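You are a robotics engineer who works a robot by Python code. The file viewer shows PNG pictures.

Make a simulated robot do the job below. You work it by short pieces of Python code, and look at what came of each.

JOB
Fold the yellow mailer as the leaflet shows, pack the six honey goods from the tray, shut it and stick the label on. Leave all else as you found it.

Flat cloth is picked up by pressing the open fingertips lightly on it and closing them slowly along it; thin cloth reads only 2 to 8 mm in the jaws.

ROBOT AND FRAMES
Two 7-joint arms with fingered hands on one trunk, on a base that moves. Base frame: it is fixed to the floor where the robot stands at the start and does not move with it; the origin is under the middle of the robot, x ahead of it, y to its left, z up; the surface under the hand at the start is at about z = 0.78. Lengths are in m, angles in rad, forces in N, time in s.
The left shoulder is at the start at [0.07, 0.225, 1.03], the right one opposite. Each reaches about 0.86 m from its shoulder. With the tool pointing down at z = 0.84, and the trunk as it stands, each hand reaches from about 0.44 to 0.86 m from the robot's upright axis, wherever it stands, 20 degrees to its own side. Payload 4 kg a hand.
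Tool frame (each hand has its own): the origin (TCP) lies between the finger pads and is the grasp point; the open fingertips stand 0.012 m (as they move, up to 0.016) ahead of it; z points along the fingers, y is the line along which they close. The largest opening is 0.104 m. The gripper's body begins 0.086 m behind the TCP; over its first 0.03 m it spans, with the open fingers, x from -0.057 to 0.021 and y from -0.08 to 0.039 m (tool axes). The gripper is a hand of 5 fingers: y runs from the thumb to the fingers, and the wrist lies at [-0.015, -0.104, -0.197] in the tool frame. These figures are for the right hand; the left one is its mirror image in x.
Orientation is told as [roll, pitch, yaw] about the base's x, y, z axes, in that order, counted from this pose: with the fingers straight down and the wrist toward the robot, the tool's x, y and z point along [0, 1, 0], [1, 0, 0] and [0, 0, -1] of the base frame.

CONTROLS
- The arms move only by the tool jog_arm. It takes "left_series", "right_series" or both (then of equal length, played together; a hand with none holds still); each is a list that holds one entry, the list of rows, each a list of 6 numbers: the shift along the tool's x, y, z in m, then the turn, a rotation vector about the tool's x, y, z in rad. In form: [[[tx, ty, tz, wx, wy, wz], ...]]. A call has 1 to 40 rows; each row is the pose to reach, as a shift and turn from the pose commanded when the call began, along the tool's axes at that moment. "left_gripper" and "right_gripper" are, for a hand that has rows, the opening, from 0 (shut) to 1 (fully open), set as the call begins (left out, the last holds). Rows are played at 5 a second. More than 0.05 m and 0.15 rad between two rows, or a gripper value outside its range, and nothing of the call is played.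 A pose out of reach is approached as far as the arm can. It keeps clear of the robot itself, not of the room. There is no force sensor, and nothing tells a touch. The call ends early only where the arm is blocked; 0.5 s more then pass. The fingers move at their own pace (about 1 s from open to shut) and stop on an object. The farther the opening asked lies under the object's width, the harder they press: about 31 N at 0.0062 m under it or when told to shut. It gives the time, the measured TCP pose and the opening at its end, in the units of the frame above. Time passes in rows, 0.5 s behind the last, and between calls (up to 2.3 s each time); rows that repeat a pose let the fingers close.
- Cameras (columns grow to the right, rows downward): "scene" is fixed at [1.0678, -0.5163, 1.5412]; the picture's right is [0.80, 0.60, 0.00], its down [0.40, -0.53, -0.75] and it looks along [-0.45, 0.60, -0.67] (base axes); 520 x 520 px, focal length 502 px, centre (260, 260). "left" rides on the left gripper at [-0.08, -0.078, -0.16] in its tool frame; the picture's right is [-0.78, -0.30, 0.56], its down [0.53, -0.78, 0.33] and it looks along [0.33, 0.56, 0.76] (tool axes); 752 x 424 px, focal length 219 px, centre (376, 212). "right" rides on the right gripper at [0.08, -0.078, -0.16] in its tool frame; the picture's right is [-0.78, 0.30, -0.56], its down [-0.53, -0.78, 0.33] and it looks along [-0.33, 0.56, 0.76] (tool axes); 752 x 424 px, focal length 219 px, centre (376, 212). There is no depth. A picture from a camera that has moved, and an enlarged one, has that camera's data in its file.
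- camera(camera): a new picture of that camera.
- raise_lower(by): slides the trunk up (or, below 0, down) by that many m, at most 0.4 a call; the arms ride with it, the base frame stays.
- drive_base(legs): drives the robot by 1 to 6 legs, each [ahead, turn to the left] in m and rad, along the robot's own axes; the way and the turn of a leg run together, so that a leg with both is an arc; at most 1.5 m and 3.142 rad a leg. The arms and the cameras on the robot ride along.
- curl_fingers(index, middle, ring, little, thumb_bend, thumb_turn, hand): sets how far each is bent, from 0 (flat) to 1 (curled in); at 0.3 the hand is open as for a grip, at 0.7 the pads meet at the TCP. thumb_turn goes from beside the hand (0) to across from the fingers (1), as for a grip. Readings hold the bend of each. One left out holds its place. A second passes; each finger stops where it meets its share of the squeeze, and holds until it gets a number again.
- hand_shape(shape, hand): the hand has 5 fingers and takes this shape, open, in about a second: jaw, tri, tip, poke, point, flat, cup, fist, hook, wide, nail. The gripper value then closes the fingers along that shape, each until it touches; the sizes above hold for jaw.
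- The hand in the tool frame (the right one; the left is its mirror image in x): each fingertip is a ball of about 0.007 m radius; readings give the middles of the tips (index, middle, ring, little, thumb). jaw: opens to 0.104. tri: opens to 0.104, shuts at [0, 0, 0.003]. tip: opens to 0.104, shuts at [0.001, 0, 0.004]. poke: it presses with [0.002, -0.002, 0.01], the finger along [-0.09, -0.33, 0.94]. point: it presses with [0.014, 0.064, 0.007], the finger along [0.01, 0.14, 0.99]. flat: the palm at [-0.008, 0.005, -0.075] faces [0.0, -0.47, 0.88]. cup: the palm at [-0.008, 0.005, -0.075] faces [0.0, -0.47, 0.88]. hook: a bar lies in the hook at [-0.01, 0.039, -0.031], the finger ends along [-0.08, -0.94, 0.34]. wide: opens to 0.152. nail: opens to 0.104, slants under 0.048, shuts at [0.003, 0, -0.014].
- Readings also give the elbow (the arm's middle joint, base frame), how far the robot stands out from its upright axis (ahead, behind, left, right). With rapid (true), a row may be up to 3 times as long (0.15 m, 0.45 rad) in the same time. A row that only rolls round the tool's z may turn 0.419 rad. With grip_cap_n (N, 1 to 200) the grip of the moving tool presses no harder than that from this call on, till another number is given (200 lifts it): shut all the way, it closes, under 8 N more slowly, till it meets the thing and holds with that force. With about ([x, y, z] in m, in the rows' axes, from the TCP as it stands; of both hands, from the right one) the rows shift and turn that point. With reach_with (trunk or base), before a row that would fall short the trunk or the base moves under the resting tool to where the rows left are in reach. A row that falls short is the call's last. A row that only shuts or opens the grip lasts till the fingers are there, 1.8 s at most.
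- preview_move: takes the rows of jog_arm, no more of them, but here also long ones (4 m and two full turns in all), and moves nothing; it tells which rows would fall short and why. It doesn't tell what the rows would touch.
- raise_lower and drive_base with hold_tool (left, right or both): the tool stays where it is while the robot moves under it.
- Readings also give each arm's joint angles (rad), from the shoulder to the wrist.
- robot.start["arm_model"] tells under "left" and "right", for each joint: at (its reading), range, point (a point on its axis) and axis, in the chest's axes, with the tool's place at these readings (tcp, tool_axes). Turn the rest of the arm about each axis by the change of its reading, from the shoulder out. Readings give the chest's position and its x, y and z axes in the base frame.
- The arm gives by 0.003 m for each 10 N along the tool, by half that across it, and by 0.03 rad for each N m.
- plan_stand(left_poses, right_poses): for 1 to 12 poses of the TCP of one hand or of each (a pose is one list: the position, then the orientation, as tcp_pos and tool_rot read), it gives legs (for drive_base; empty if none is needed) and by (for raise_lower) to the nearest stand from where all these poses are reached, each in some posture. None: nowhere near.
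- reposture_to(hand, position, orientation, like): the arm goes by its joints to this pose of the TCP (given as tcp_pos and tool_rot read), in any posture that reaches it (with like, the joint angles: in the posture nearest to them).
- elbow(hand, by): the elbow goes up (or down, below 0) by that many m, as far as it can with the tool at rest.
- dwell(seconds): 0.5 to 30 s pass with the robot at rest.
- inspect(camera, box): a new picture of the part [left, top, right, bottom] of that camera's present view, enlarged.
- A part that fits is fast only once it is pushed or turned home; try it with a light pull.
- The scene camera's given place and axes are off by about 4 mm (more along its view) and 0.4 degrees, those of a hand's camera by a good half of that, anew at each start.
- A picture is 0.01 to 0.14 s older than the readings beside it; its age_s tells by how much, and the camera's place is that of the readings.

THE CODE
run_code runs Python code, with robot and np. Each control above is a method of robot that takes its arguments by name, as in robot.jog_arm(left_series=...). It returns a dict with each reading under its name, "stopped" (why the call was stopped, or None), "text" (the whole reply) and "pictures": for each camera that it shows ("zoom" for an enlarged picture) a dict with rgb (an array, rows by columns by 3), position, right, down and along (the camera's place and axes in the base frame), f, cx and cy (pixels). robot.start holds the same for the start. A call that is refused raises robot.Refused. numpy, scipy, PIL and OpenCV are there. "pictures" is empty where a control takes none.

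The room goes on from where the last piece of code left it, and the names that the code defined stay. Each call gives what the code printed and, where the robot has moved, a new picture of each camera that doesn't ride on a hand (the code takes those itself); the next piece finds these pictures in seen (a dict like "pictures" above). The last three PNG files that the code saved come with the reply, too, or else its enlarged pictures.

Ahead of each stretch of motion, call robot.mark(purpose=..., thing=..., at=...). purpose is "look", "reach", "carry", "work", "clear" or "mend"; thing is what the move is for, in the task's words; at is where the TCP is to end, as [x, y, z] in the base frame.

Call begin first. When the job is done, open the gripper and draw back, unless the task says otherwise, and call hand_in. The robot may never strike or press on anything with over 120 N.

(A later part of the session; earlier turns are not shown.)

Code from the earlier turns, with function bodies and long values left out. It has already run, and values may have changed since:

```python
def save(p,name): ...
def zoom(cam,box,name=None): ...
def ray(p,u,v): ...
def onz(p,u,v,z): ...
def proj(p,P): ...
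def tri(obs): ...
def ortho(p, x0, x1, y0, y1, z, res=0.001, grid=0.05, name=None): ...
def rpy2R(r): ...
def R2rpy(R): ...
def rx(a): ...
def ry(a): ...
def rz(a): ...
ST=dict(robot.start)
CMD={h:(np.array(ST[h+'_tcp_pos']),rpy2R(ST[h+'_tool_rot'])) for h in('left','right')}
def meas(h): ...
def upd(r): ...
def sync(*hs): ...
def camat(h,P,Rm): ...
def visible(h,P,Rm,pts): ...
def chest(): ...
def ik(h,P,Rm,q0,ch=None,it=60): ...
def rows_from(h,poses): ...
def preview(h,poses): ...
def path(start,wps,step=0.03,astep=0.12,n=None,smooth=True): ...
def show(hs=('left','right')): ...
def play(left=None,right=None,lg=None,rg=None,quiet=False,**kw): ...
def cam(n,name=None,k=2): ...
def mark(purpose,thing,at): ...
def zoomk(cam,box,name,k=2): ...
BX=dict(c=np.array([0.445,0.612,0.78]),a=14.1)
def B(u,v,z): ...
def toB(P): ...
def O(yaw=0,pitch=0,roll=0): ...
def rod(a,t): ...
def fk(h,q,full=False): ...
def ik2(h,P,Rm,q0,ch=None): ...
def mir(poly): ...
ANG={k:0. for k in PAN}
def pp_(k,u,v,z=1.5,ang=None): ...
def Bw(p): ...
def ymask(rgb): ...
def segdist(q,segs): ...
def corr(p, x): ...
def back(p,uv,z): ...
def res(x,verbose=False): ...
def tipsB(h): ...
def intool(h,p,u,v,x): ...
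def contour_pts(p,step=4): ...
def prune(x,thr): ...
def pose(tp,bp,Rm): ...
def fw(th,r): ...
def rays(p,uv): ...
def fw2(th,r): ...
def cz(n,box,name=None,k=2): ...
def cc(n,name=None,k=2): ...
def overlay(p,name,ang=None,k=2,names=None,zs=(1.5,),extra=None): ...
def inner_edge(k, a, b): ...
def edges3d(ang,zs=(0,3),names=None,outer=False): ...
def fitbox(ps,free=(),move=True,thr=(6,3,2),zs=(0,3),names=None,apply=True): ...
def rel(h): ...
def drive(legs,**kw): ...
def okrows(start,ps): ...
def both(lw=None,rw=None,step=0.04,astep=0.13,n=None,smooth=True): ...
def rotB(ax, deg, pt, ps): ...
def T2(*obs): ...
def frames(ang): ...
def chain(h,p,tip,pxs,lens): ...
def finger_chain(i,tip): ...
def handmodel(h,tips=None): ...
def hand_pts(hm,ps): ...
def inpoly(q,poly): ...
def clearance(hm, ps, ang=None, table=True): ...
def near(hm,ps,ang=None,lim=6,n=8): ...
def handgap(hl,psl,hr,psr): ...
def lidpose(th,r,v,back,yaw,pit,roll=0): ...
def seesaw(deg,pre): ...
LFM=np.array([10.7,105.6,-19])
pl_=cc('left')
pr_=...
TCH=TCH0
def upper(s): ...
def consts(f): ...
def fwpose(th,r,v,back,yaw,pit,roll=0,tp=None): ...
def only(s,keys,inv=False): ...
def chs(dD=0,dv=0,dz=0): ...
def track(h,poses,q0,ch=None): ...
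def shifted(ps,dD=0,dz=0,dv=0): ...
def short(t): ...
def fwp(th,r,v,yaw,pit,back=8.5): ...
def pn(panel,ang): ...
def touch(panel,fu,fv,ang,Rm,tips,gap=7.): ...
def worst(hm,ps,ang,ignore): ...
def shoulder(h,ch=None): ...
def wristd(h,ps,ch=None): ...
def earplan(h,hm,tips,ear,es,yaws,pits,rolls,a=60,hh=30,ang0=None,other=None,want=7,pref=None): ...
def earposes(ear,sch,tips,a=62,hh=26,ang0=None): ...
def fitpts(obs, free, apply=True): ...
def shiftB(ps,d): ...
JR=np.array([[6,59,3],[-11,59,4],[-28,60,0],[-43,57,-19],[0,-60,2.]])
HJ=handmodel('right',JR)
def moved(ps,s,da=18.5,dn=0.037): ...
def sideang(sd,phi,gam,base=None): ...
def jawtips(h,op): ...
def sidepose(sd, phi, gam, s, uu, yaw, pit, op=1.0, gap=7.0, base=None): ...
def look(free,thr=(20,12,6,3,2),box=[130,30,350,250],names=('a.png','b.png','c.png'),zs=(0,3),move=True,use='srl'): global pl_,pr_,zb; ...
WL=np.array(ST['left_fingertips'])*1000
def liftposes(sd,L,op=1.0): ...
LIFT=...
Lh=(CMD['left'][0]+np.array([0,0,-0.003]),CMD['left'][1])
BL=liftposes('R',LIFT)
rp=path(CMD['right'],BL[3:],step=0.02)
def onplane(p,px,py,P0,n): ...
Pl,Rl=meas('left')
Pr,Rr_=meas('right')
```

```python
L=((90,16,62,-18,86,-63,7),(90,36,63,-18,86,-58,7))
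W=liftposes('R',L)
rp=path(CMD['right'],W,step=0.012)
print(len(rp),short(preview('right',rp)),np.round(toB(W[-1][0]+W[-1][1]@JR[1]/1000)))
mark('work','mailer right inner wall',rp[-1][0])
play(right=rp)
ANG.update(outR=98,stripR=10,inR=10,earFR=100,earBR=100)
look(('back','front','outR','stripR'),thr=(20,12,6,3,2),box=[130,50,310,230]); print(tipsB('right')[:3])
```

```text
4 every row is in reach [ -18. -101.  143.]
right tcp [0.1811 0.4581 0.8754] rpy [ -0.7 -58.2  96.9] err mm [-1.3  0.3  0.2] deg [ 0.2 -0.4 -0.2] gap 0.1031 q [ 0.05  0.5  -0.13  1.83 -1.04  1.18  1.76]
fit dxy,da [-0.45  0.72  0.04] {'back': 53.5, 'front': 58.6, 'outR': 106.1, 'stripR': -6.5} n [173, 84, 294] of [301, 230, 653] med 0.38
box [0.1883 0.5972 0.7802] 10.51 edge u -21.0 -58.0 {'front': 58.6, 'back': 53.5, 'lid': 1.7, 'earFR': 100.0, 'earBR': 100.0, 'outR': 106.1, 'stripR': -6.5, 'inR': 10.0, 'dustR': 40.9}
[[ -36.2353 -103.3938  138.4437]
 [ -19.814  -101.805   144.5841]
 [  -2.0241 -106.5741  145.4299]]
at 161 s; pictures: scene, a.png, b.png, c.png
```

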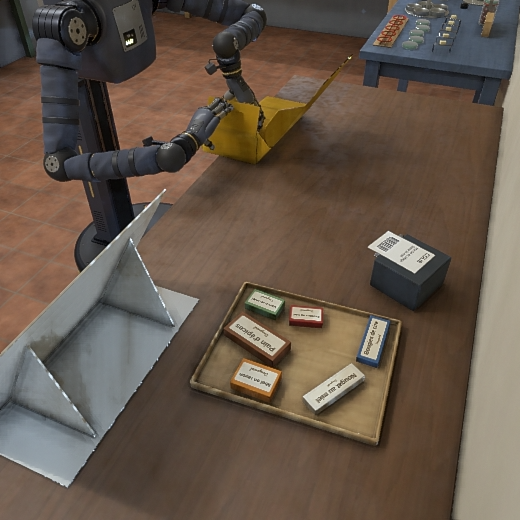

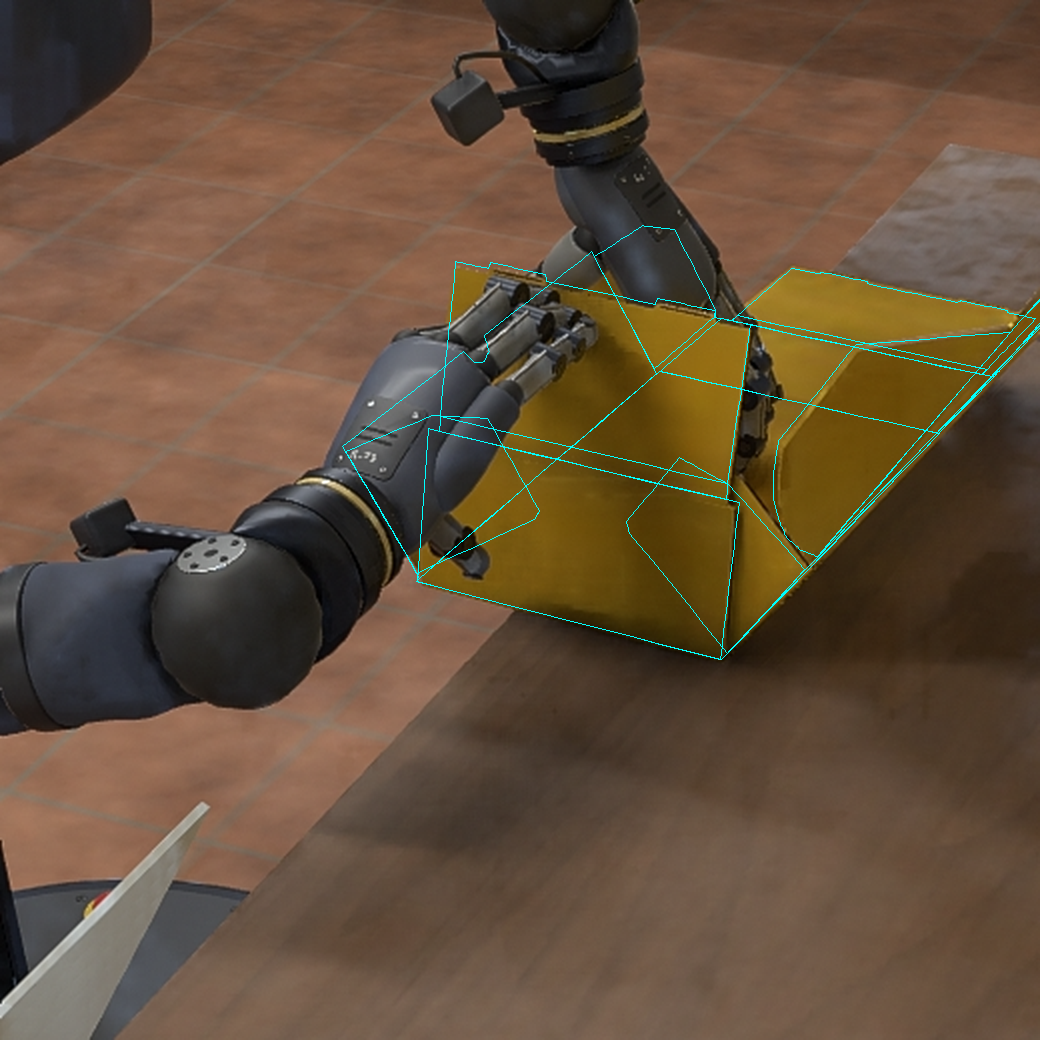

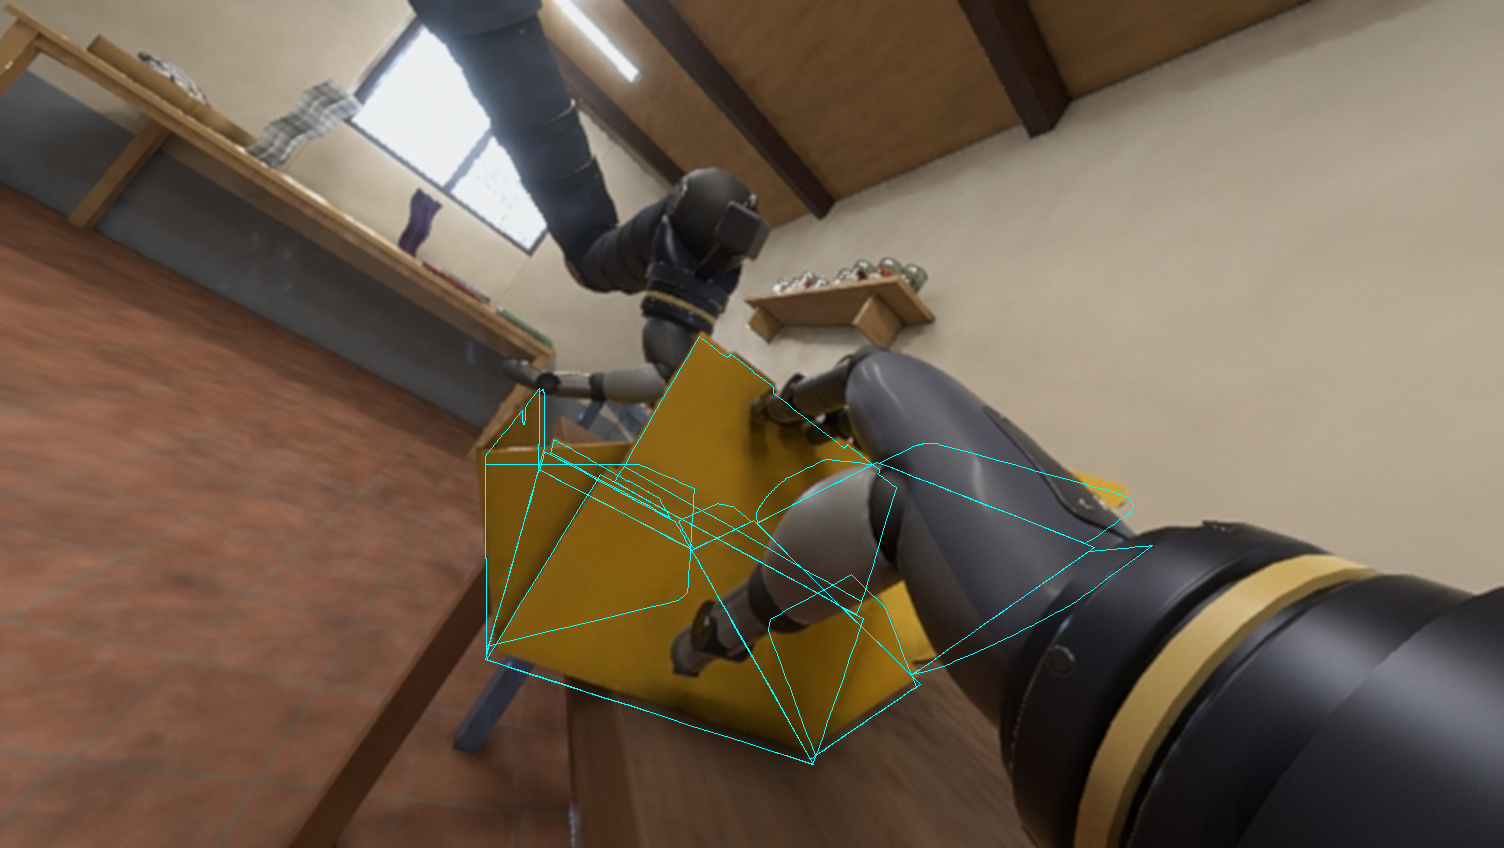

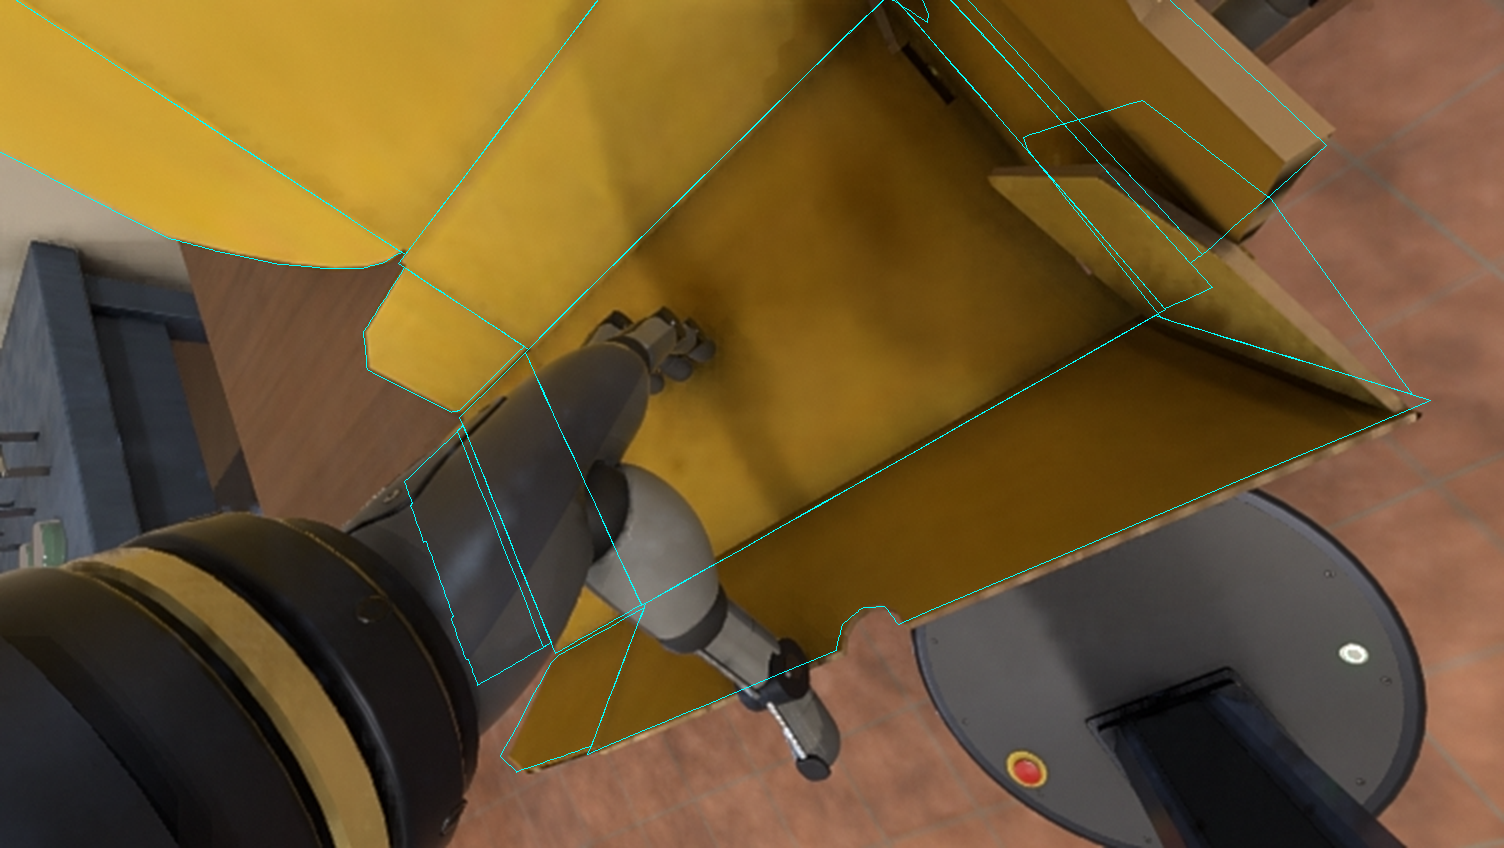

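```python
ANG.update(outR=106,stripR=1,inR=1,front=56,earFR=118,earBR=118)
LT_=np.array([[-12.4,95.6,-25],[11,105.6,-19.5],[33.2,97.7,-24],[55.3,76.4,-35.8],[-40.6,57.1,-47.2]])
HLF=handmodel('left',LT_)
Bback=liftposes('R',((90,0,60,-18,86,-63,7),(74,0,60,-18,86,-64,7)))
rp=path(CMD['right'],Bback,step=0.02)
A_up=pose(WL[1],[10,45,125],O(-20,12))
A_in=[pose(LFM,[6,-20,120],O(-65,-18)),pose(LFM,[2,-85,72],O(-90,-33)),pose(LFM,[2,-125,66],O(-90,-35))]
an=dict(ANG); an.update(outR=74,stripR=0,inR=0,earFR=80,earBR=78)
l1=path(CMD['left'],[shiftB(CMD['left'],[0,0,45]),A_up],step=0.035); l2=path(A_up,A_in,step=0.035,astep=0.13)
print(len(rp),len(l1),len(l2),short(preview('left',l1+l2)))
HW=handmodel('left',WL)
print('at shape change',near(HW,A_up,an,lim=25,n=4),'|',near(HLF,A_up,an,lim=25,n=4))
for p in l2: print(near(HLF,p,an,lim=15,n=4),'|',handgap(HLF,p,HJ,Bback[-1]))
ROLL=((90,0,62,-18,86,-63,7),(90,22,63,-18,86,-60,7),(90,45,60,-18,87,-55,7),(90,70,50,-18,88,-47,7))
for (phi,gam,s,uu,y,p,g),ps in zip(ROLL,liftposes('R',ROLL)):
    an=sideang('R',phi,gam); e=90+max(0,gam-20)*0.55; an.update(earFR=e,earBR=e)
    print(gam,near(HLF,A_in[-1],an,lim=10,n=5),'|',near(HJ,ps,an,lim=12,n=5),'|',handgap(HLF,A_in[-1],HJ,ps))
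```

```text
4 5 13 every row is in reach
at shape change  | 
 | (171, 'thumbD', 'indexD')
 | (170, 'thumbD', 'indexD')
 | (167, 'indexD', 'middleD')
 | (161, 'indexD', 'middleD')
 | (156, 'indexD', 'middleD')
 | (153, 'indexD', 'middleD')
 | (150, 'indexD', 'middleD')
 | (149, 'indexD', 'middleD')
 | (141, 'middleD', 'middleD')
 | (129, 'middleD', 'middleD')
 | (116, 'middleD', 'middleD')
 | (102, 'middleD', 'middleD')
camera-front:15i | (81, 'middleD', 'middleD')
0 middleD-outR:1i middleD-stripR:8i ringD-earBR:8i | indexD-inR:-0o middleD-inR:-0o ringD-inR:4o | (69, 'middleD', 'thumbD')
22 middleD-outR:1i ringD-earBR:7i middleD-stripR:8i indexD-earFR:10i | indexD-inR:-0o middleD-inR:-0o ringD-inR:5o | (52, 'middleD', 'thumbD')
45 middleD-outR:1i ringD-earBR:2o indexD-earFR:4o middleD-stripR:8i ringM-earBR:10i | middleD-inR:-0o indexD-inR:0o ringD-inR:5o | (41, 'indexP', 'middleD')
70 littleD-earBR:-6i middleD-outR:1i littleM-earBR:5i middleD-stripR:8i middleM-inR:8i | middleD-inR:0o indexD-inR:1o ringD-inR:4o | (15, 'indexP', 'middleD')
at 161 s; pictures: scene
```

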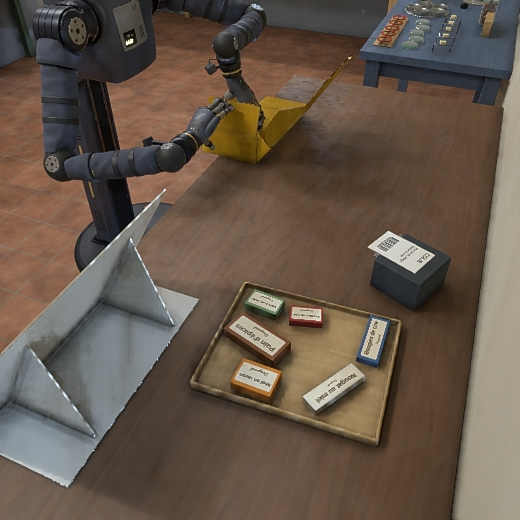

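```python
mark('work','mailer right side wall',rp[-1][0])
play(right=rp,quiet=True)
mark('reach','mailer right outer wall',A_up[0])
play(left=l1,quiet=True)
r=robot.hand_shape(shape='flat',hand='left'); upd(r)
show(); print(np.array(ST['left_fingertips'])*1000,ST['left_bend'])
ANG.update(outR=74,stripR=0,inR=0,earFR=80,earBR=78)
look(('back','front','outR'),thr=(20,12,6,3,2),box=[130,50,310,230]); print(tipsB('right')[:3])
```

```text
left tcp [0.1061 0.6462 0.9106] rpy [ 0.2 12.1 -9.4] err mm [ 1.2 -0.6  0.3] deg [0.2 0.1 0. ] gap 0.0 q [ 1.27  0.78 -1.27  2.34  1.09 -1.57  1.05]
right tcp [0.1963 0.3836 0.8674] rpy [ -0.2 -63.8  96.4] err mm [ 0.  -0.3 -0.9] deg [-0.2 -0.1 -0.3] gap 0.103 q [-0.    0.54  0.02  1.68 -0.86  1.38  1.63]
[[-10.8  97.4 -25.8]
 [ 11.  105.6 -19.3]
 [ 32.9  94.9 -22.1]
 [ 53.4  76.1 -36.3]
 [-52.1  49.7 -45.3]] [0.0, 0.0, 0.03, 0.0, 0.33, 0.14]
fit dxy,da [-0.67  2.48 -0.87] {'back': 54.8, 'front': 55.5, 'outR': 73.3} n [200, 62, 242] of [273, 133, 440] med 0.45
box [0.1876 0.5997 0.7802] 9.64 edge u -17.0 -62.0 {'front': 55.5, 'back': 54.8, 'lid': 1.7, 'earFR': 80.0, 'earBR': 78.0, 'outR': 73.3, 'dustR': 40.9}
[[ -31.896  -186.869   133.3685]
 [ -14.4268 -184.4612  138.1599]
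 [   2.351  -190.2387  140.0854]]
at 165 s; pictures: scene, a.png, b.png, c.png
```

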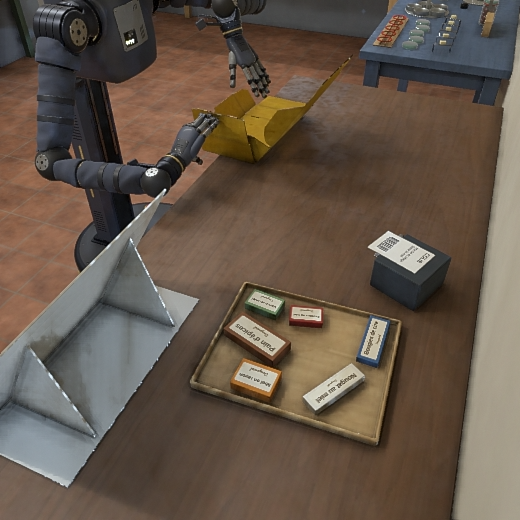

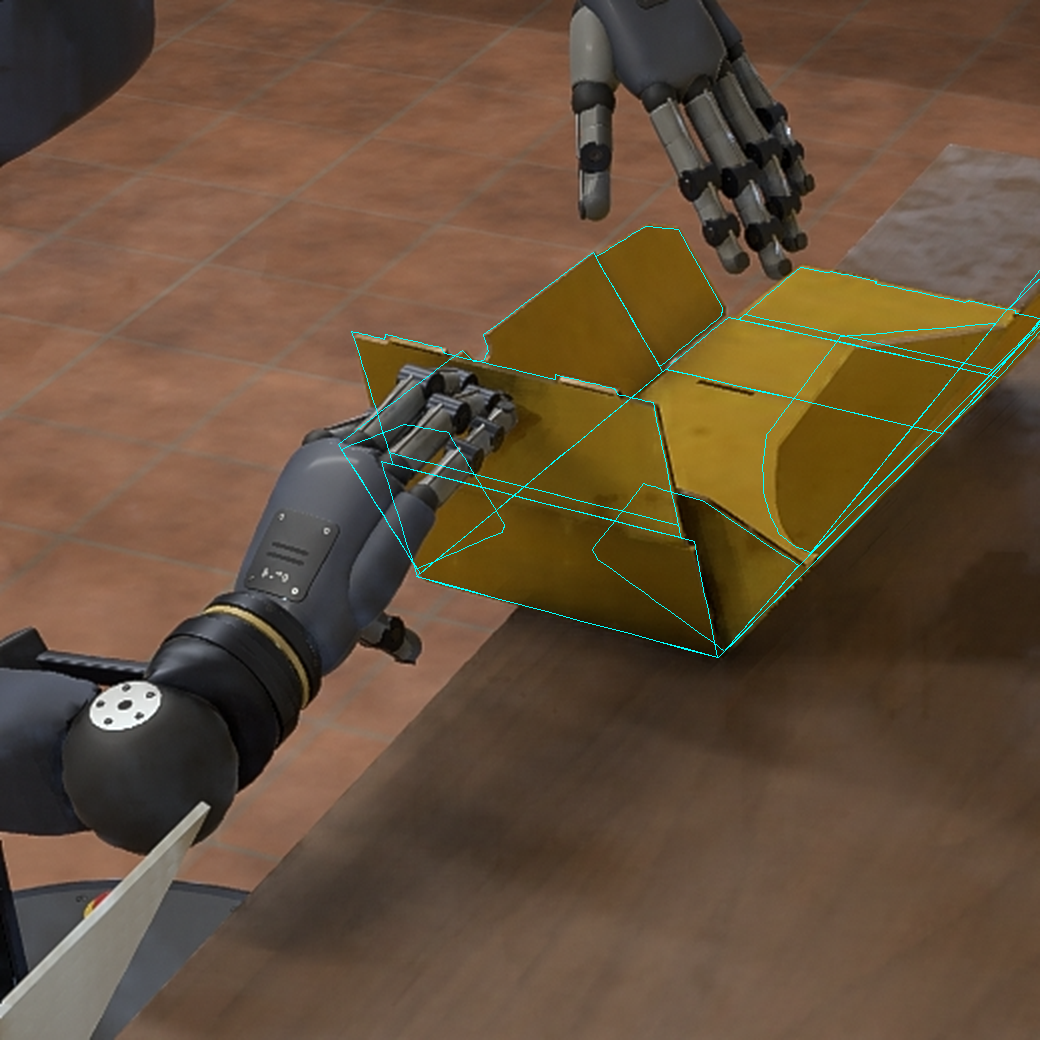

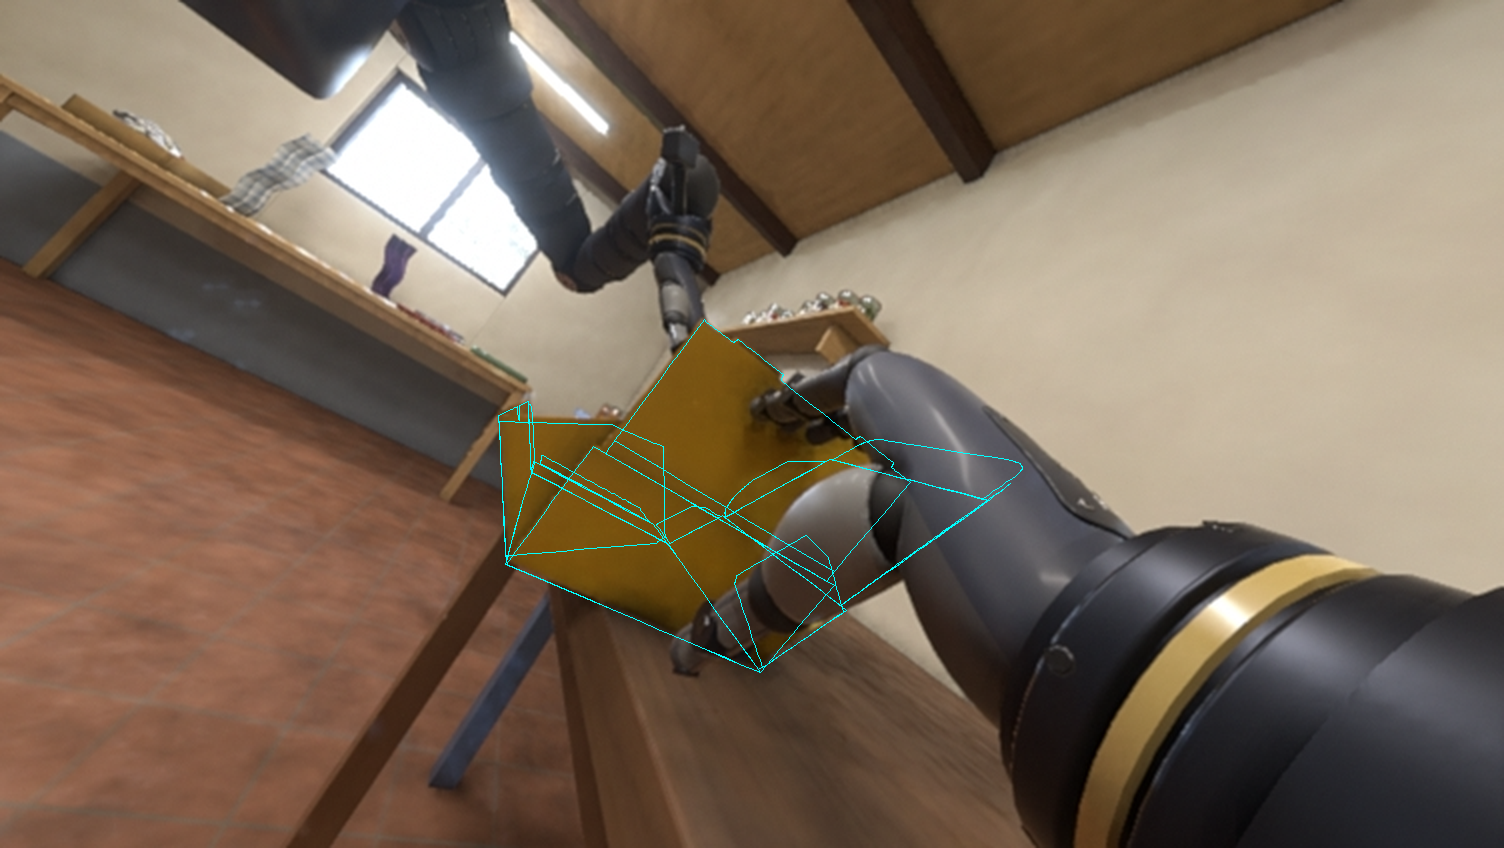

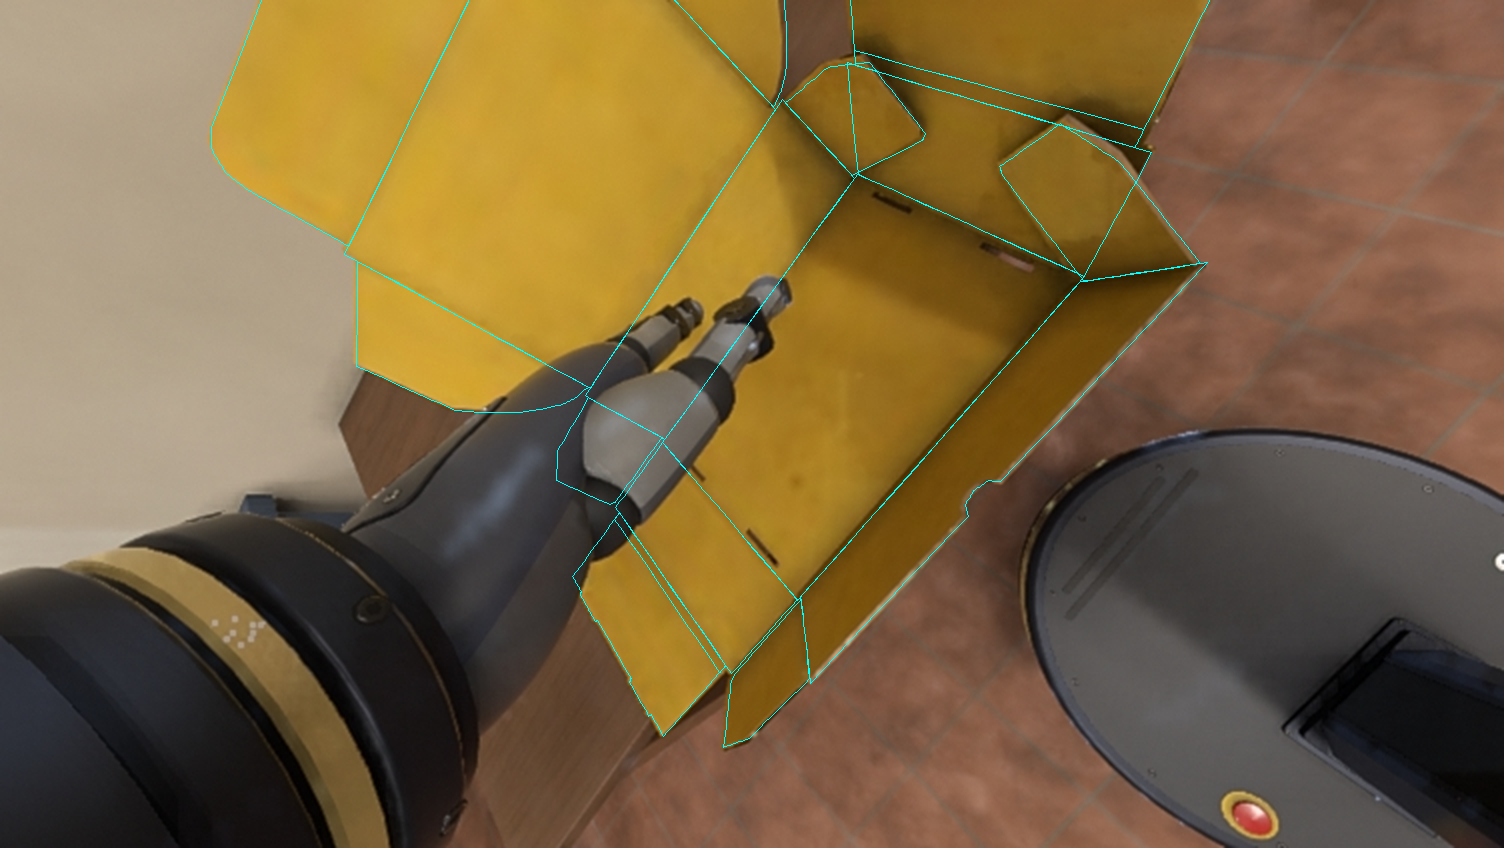

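```python
sync('left')
DV=-6
A_in=[pose(LFM,[2,-20,120],O(-65,-18)),pose(LFM,[-3,-88,72],O(-90,-33)),pose(LFM,[-3,-125.5+DV,66],O(-90,-35))]
l2=path(CMD['left'],A_in,step=0.035,astep=0.13)
ROLL=((90,0,62,-16,86,-63,7),(90,22,63,-16,86,-60,7),(90,42,62,-16,87,-56,7))
W=[shiftB(p,[0,DV,0]) for p in liftposes('R',ROLL)]
rp=path(CMD['right'],W,step=0.014)
print(short(preview('left',l2)),short(preview('right',rp)))
mark('reach','mailer right outer wall',l2[-1][0])
play(left=l2,quiet=True)
mark('work','mailer right inner wall',rp[-1][0])
play(right=rp)
ANG.update(outR=92,stripR=20,inR=18,earFR=100,earBR=100)
look(('back','front','outR','stripR'),thr=(20,12,6,3,2),box=[130,50,310,230]); print(tipsB('right')[:3],tipsB('left')[:3])
```

```text
every row is in reach every row is in reach
right tcp [0.1836 0.4595 0.8705] rpy [ -0.1 -56.4  96.5] err mm [ 1.5  0.3 -1.5] deg [ 0.4  0.  -0.1] gap 0.1029 q [ 0.06  0.52 -0.14  1.83 -1.07  1.17  1.78]
fit dxy,da [-0.46 -2.5  -2.26] {'back': 54.3, 'front': 55.1, 'outR': 92.6, 'stripR': 24.2} n [142, 113, 180] of [281, 308, 771] med 0.45
box [0.1871 0.5972 0.7802] 7.38 edge u -6.0 -72.0 {'front': 55.1, 'back': 54.3, 'lid': 1.7, 'earFR': 100.0, 'earBR': 100.0, 'outR': 92.6, 'stripR': 24.2, 'inR': 18.0, 'dustR': 40.9}
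[[ -25.4054 -103.5411  133.303 ]
 [  -9.5487  -99.8286  137.6471]
 [   7.7884 -103.983   139.3955]] [[ -20.0088 -116.0774   66.0262]
 [   3.2125 -126.5444   65.7051]
 [  24.003  -115.6764   64.232 ]]
at 170 s; pictures: scene, a.png, b.png, c.png
```

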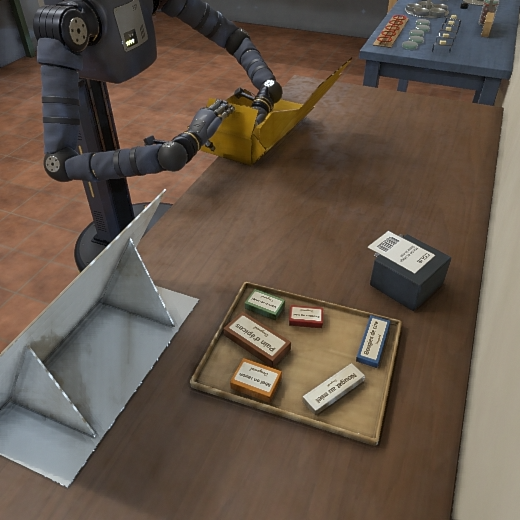

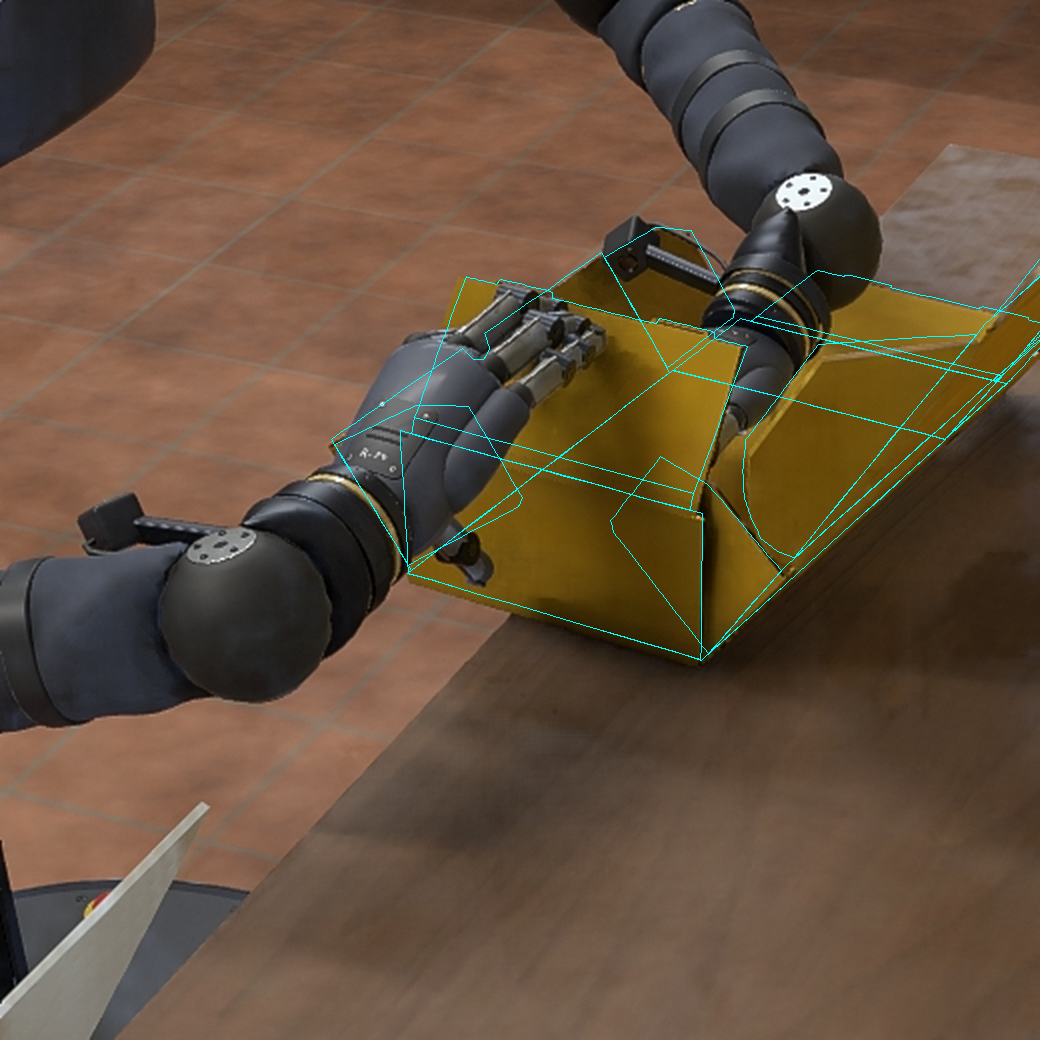

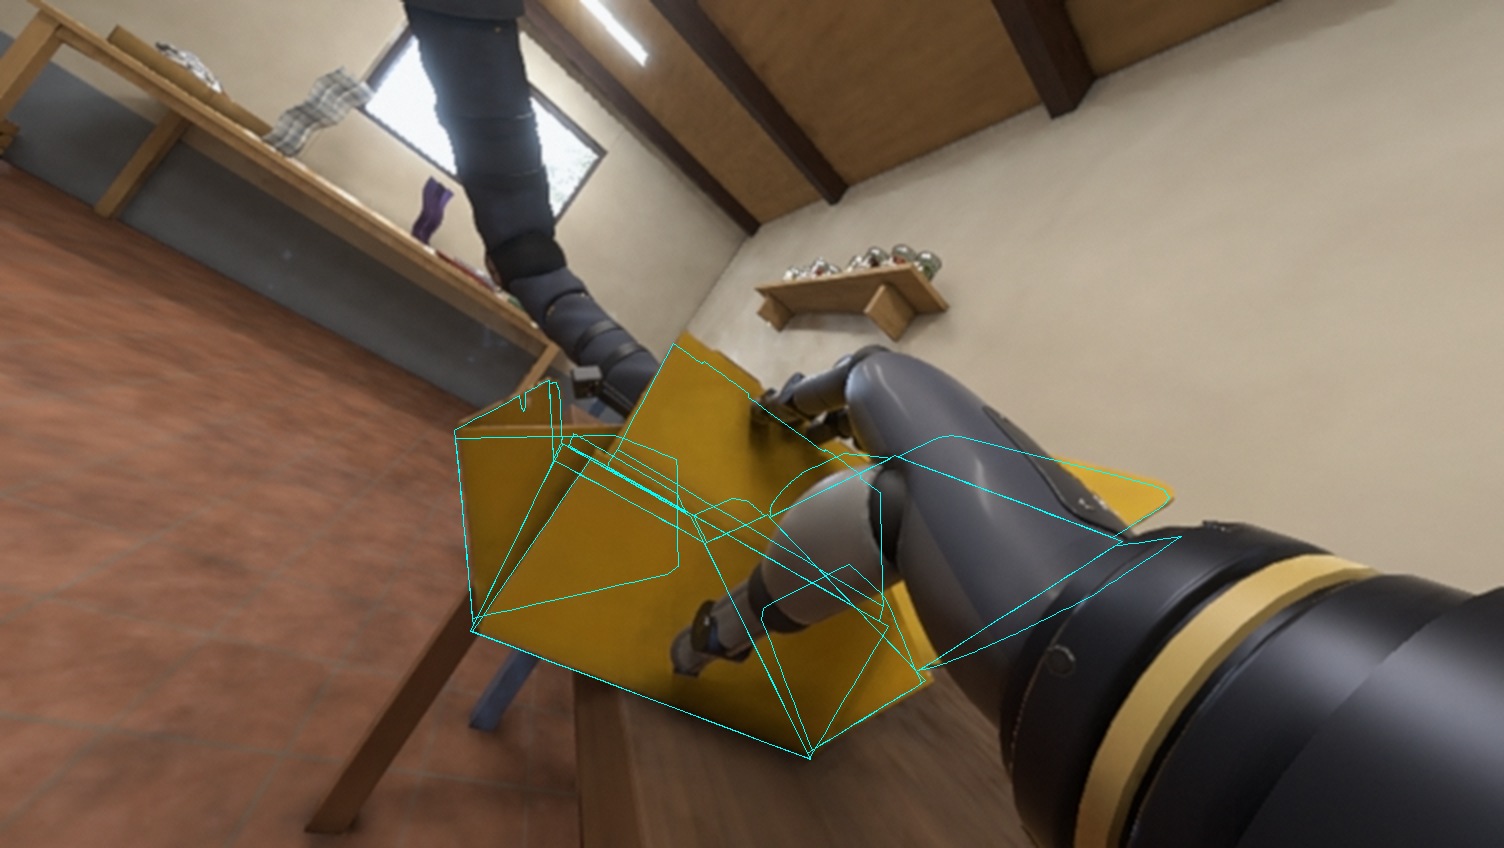

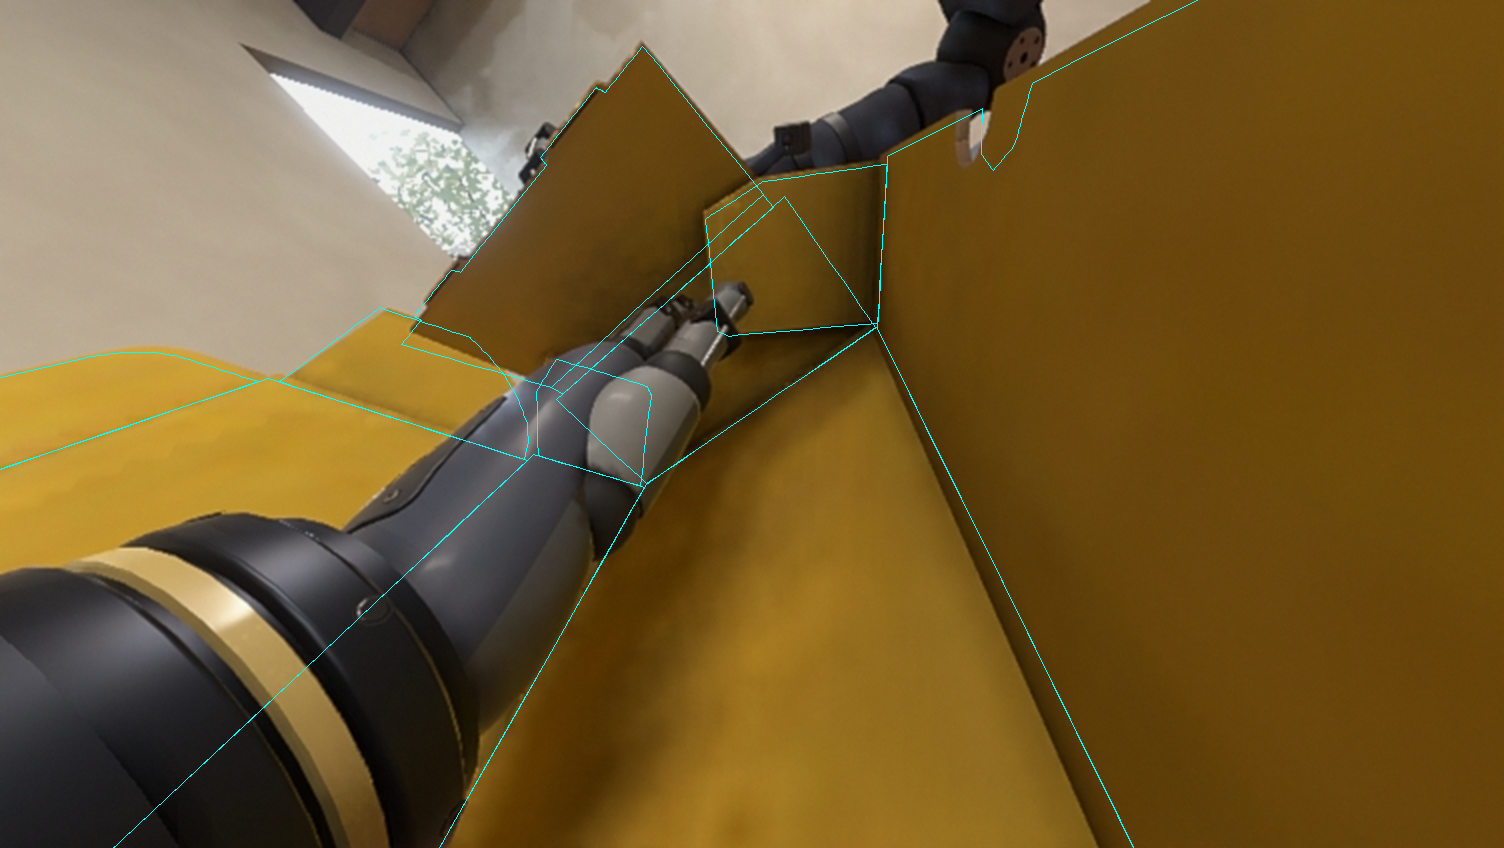

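```python
import time
zb=cz('scene',[110,30,370,290],'a.png'); pr_=cc('right','b.png'); pl_=cc('left','c.png')
show()
print(tipsB('left').round(), tipsB('right').round())
```

```text
left tcp [0.1827 0.544  0.7694] rpy [ -0.2 -35.5 -80.3] err mm [-0.7  1.7 -0.7] deg [-0.5  0.1 -0. ] gap 0.096 q [ 0.74  0.63 -1.18  1.56  2.22 -0.8  -1.49]
right tcp [0.1836 0.4595 0.8705] rpy [ -0.1 -56.4  96.5] err mm [ 1.5  0.3 -1.5] deg [ 0.4  0.  -0.1] gap 0.1029 q [ 0.06  0.52 -0.14  1.83 -1.07  1.17  1.78]
[[ -20. -116.   66.]
 [   3. -127.   66.]
 [  24. -116.   64.]
 [  47.  -91.   62.]
 [ -52.  -73.   60.]] [[ -25. -104.  133.]
 [ -10. -100.  138.]
 [   8. -104.  139.]
 [  22. -122.  148.]
 [ -21. -167.   40.]]
at 170 s; pictures: a.png, b.png, c.png
```

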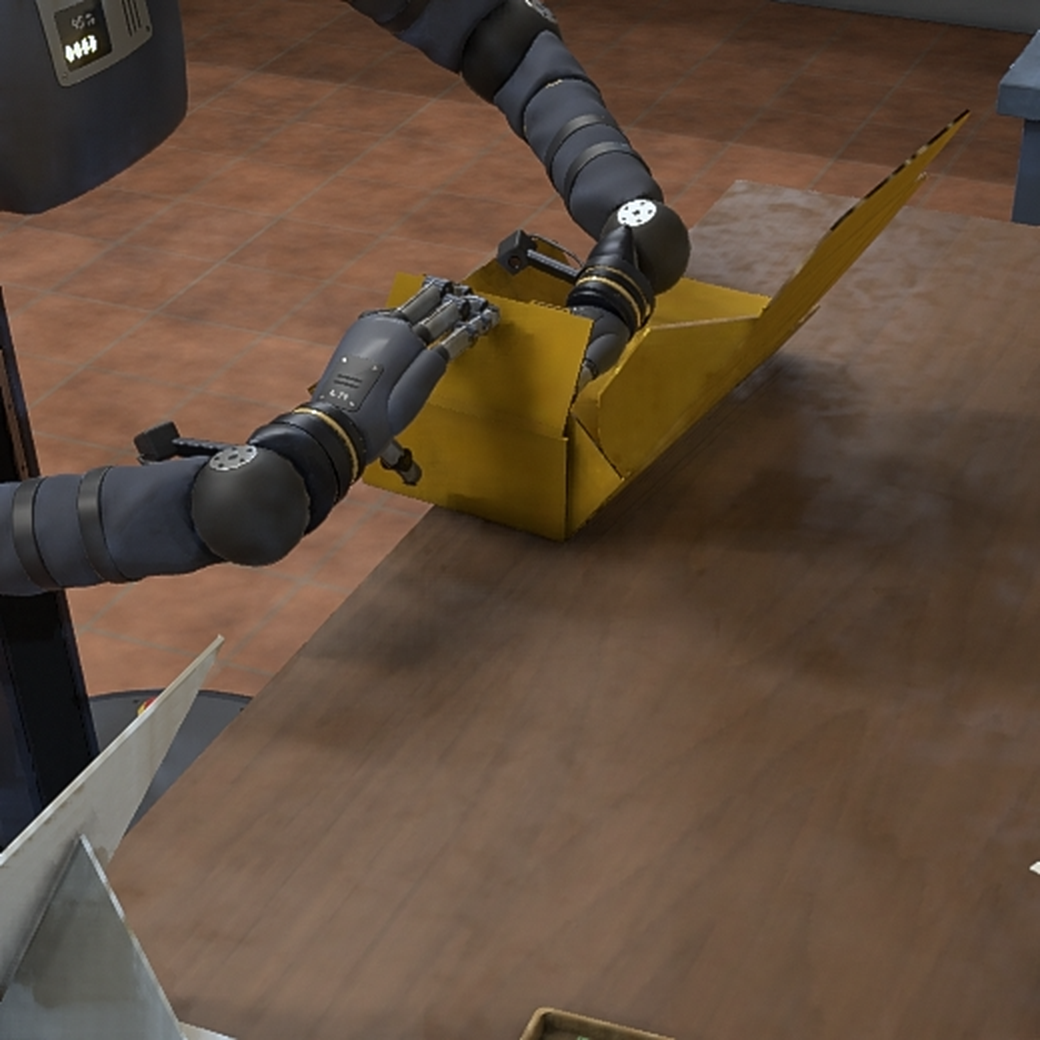

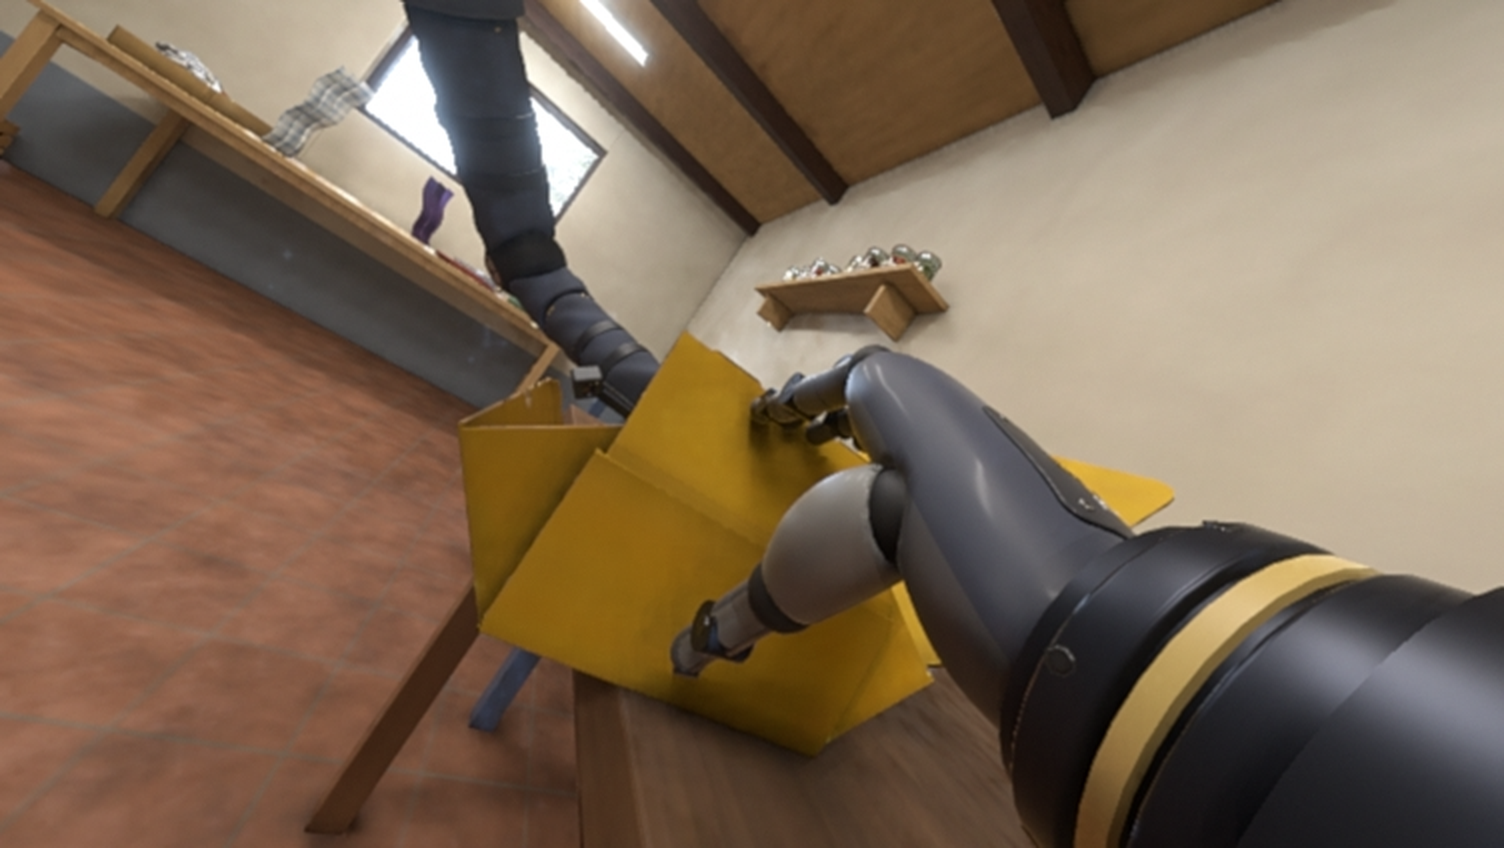

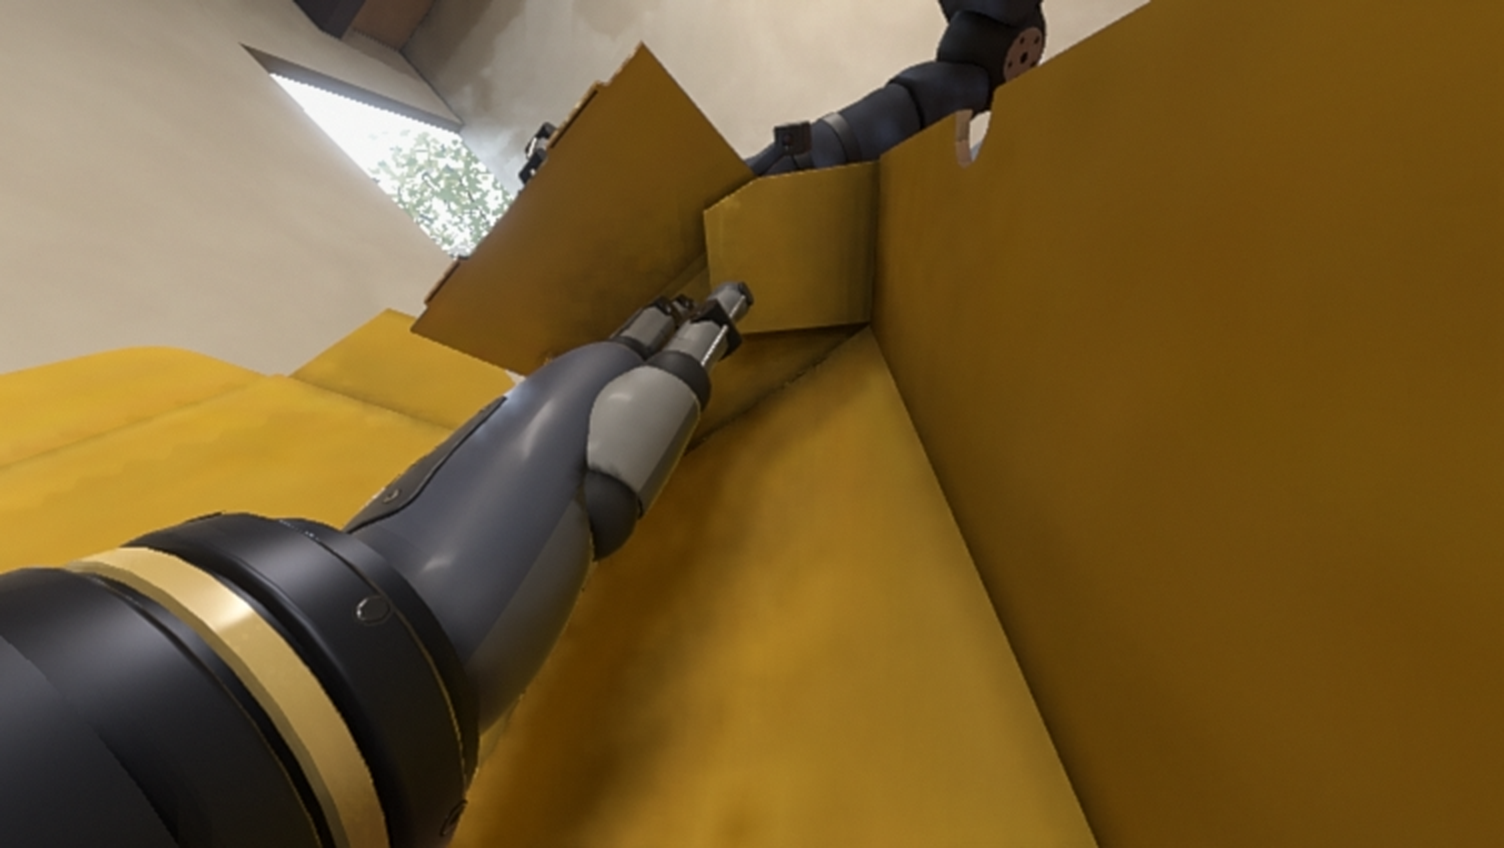

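```python
BX0=dict(BX); ANG0=dict(ANG)
look(['outR','stripR','inR','front','back','dustR','lid'])
print(tipsB('left').round(), tipsB('right').round())
```

```text
fit dxy,da [ 0.26  2.37 -0.9 ] {'outR': 95.5, 'stripR': -19.3, 'inR': 61.5, 'front': 56.3, 'back': 52.3, 'dustR': 41.0, 'lid': 3.8} n [166, 116, 198] of [287, 308, 620] med 0.49
box [0.1874 0.5996 0.7802] 6.48 edge u -3.0 -76.0 {'front': 56.3, 'back': 52.3, 'lid': 3.8, 'earFR': 100.0, 'earBR': 100.0, 'outR': 95.5, 'stripR': -19.3, 'inR': 61.5, 'dustR': 41.0}
[[ -19. -119.   66.]
 [   5. -129.   66.]
 [  25. -118.   64.]
 [  47.  -92.   62.]
 [ -51.  -76.   60.]] [[ -24. -106.  133.]
 [  -9. -102.  138.]
 [   9. -106.  139.]
 [  23. -124.  148.]
 [ -19. -170.   40.]]
at 170 s; pictures: a.png, b.png, c.png
```

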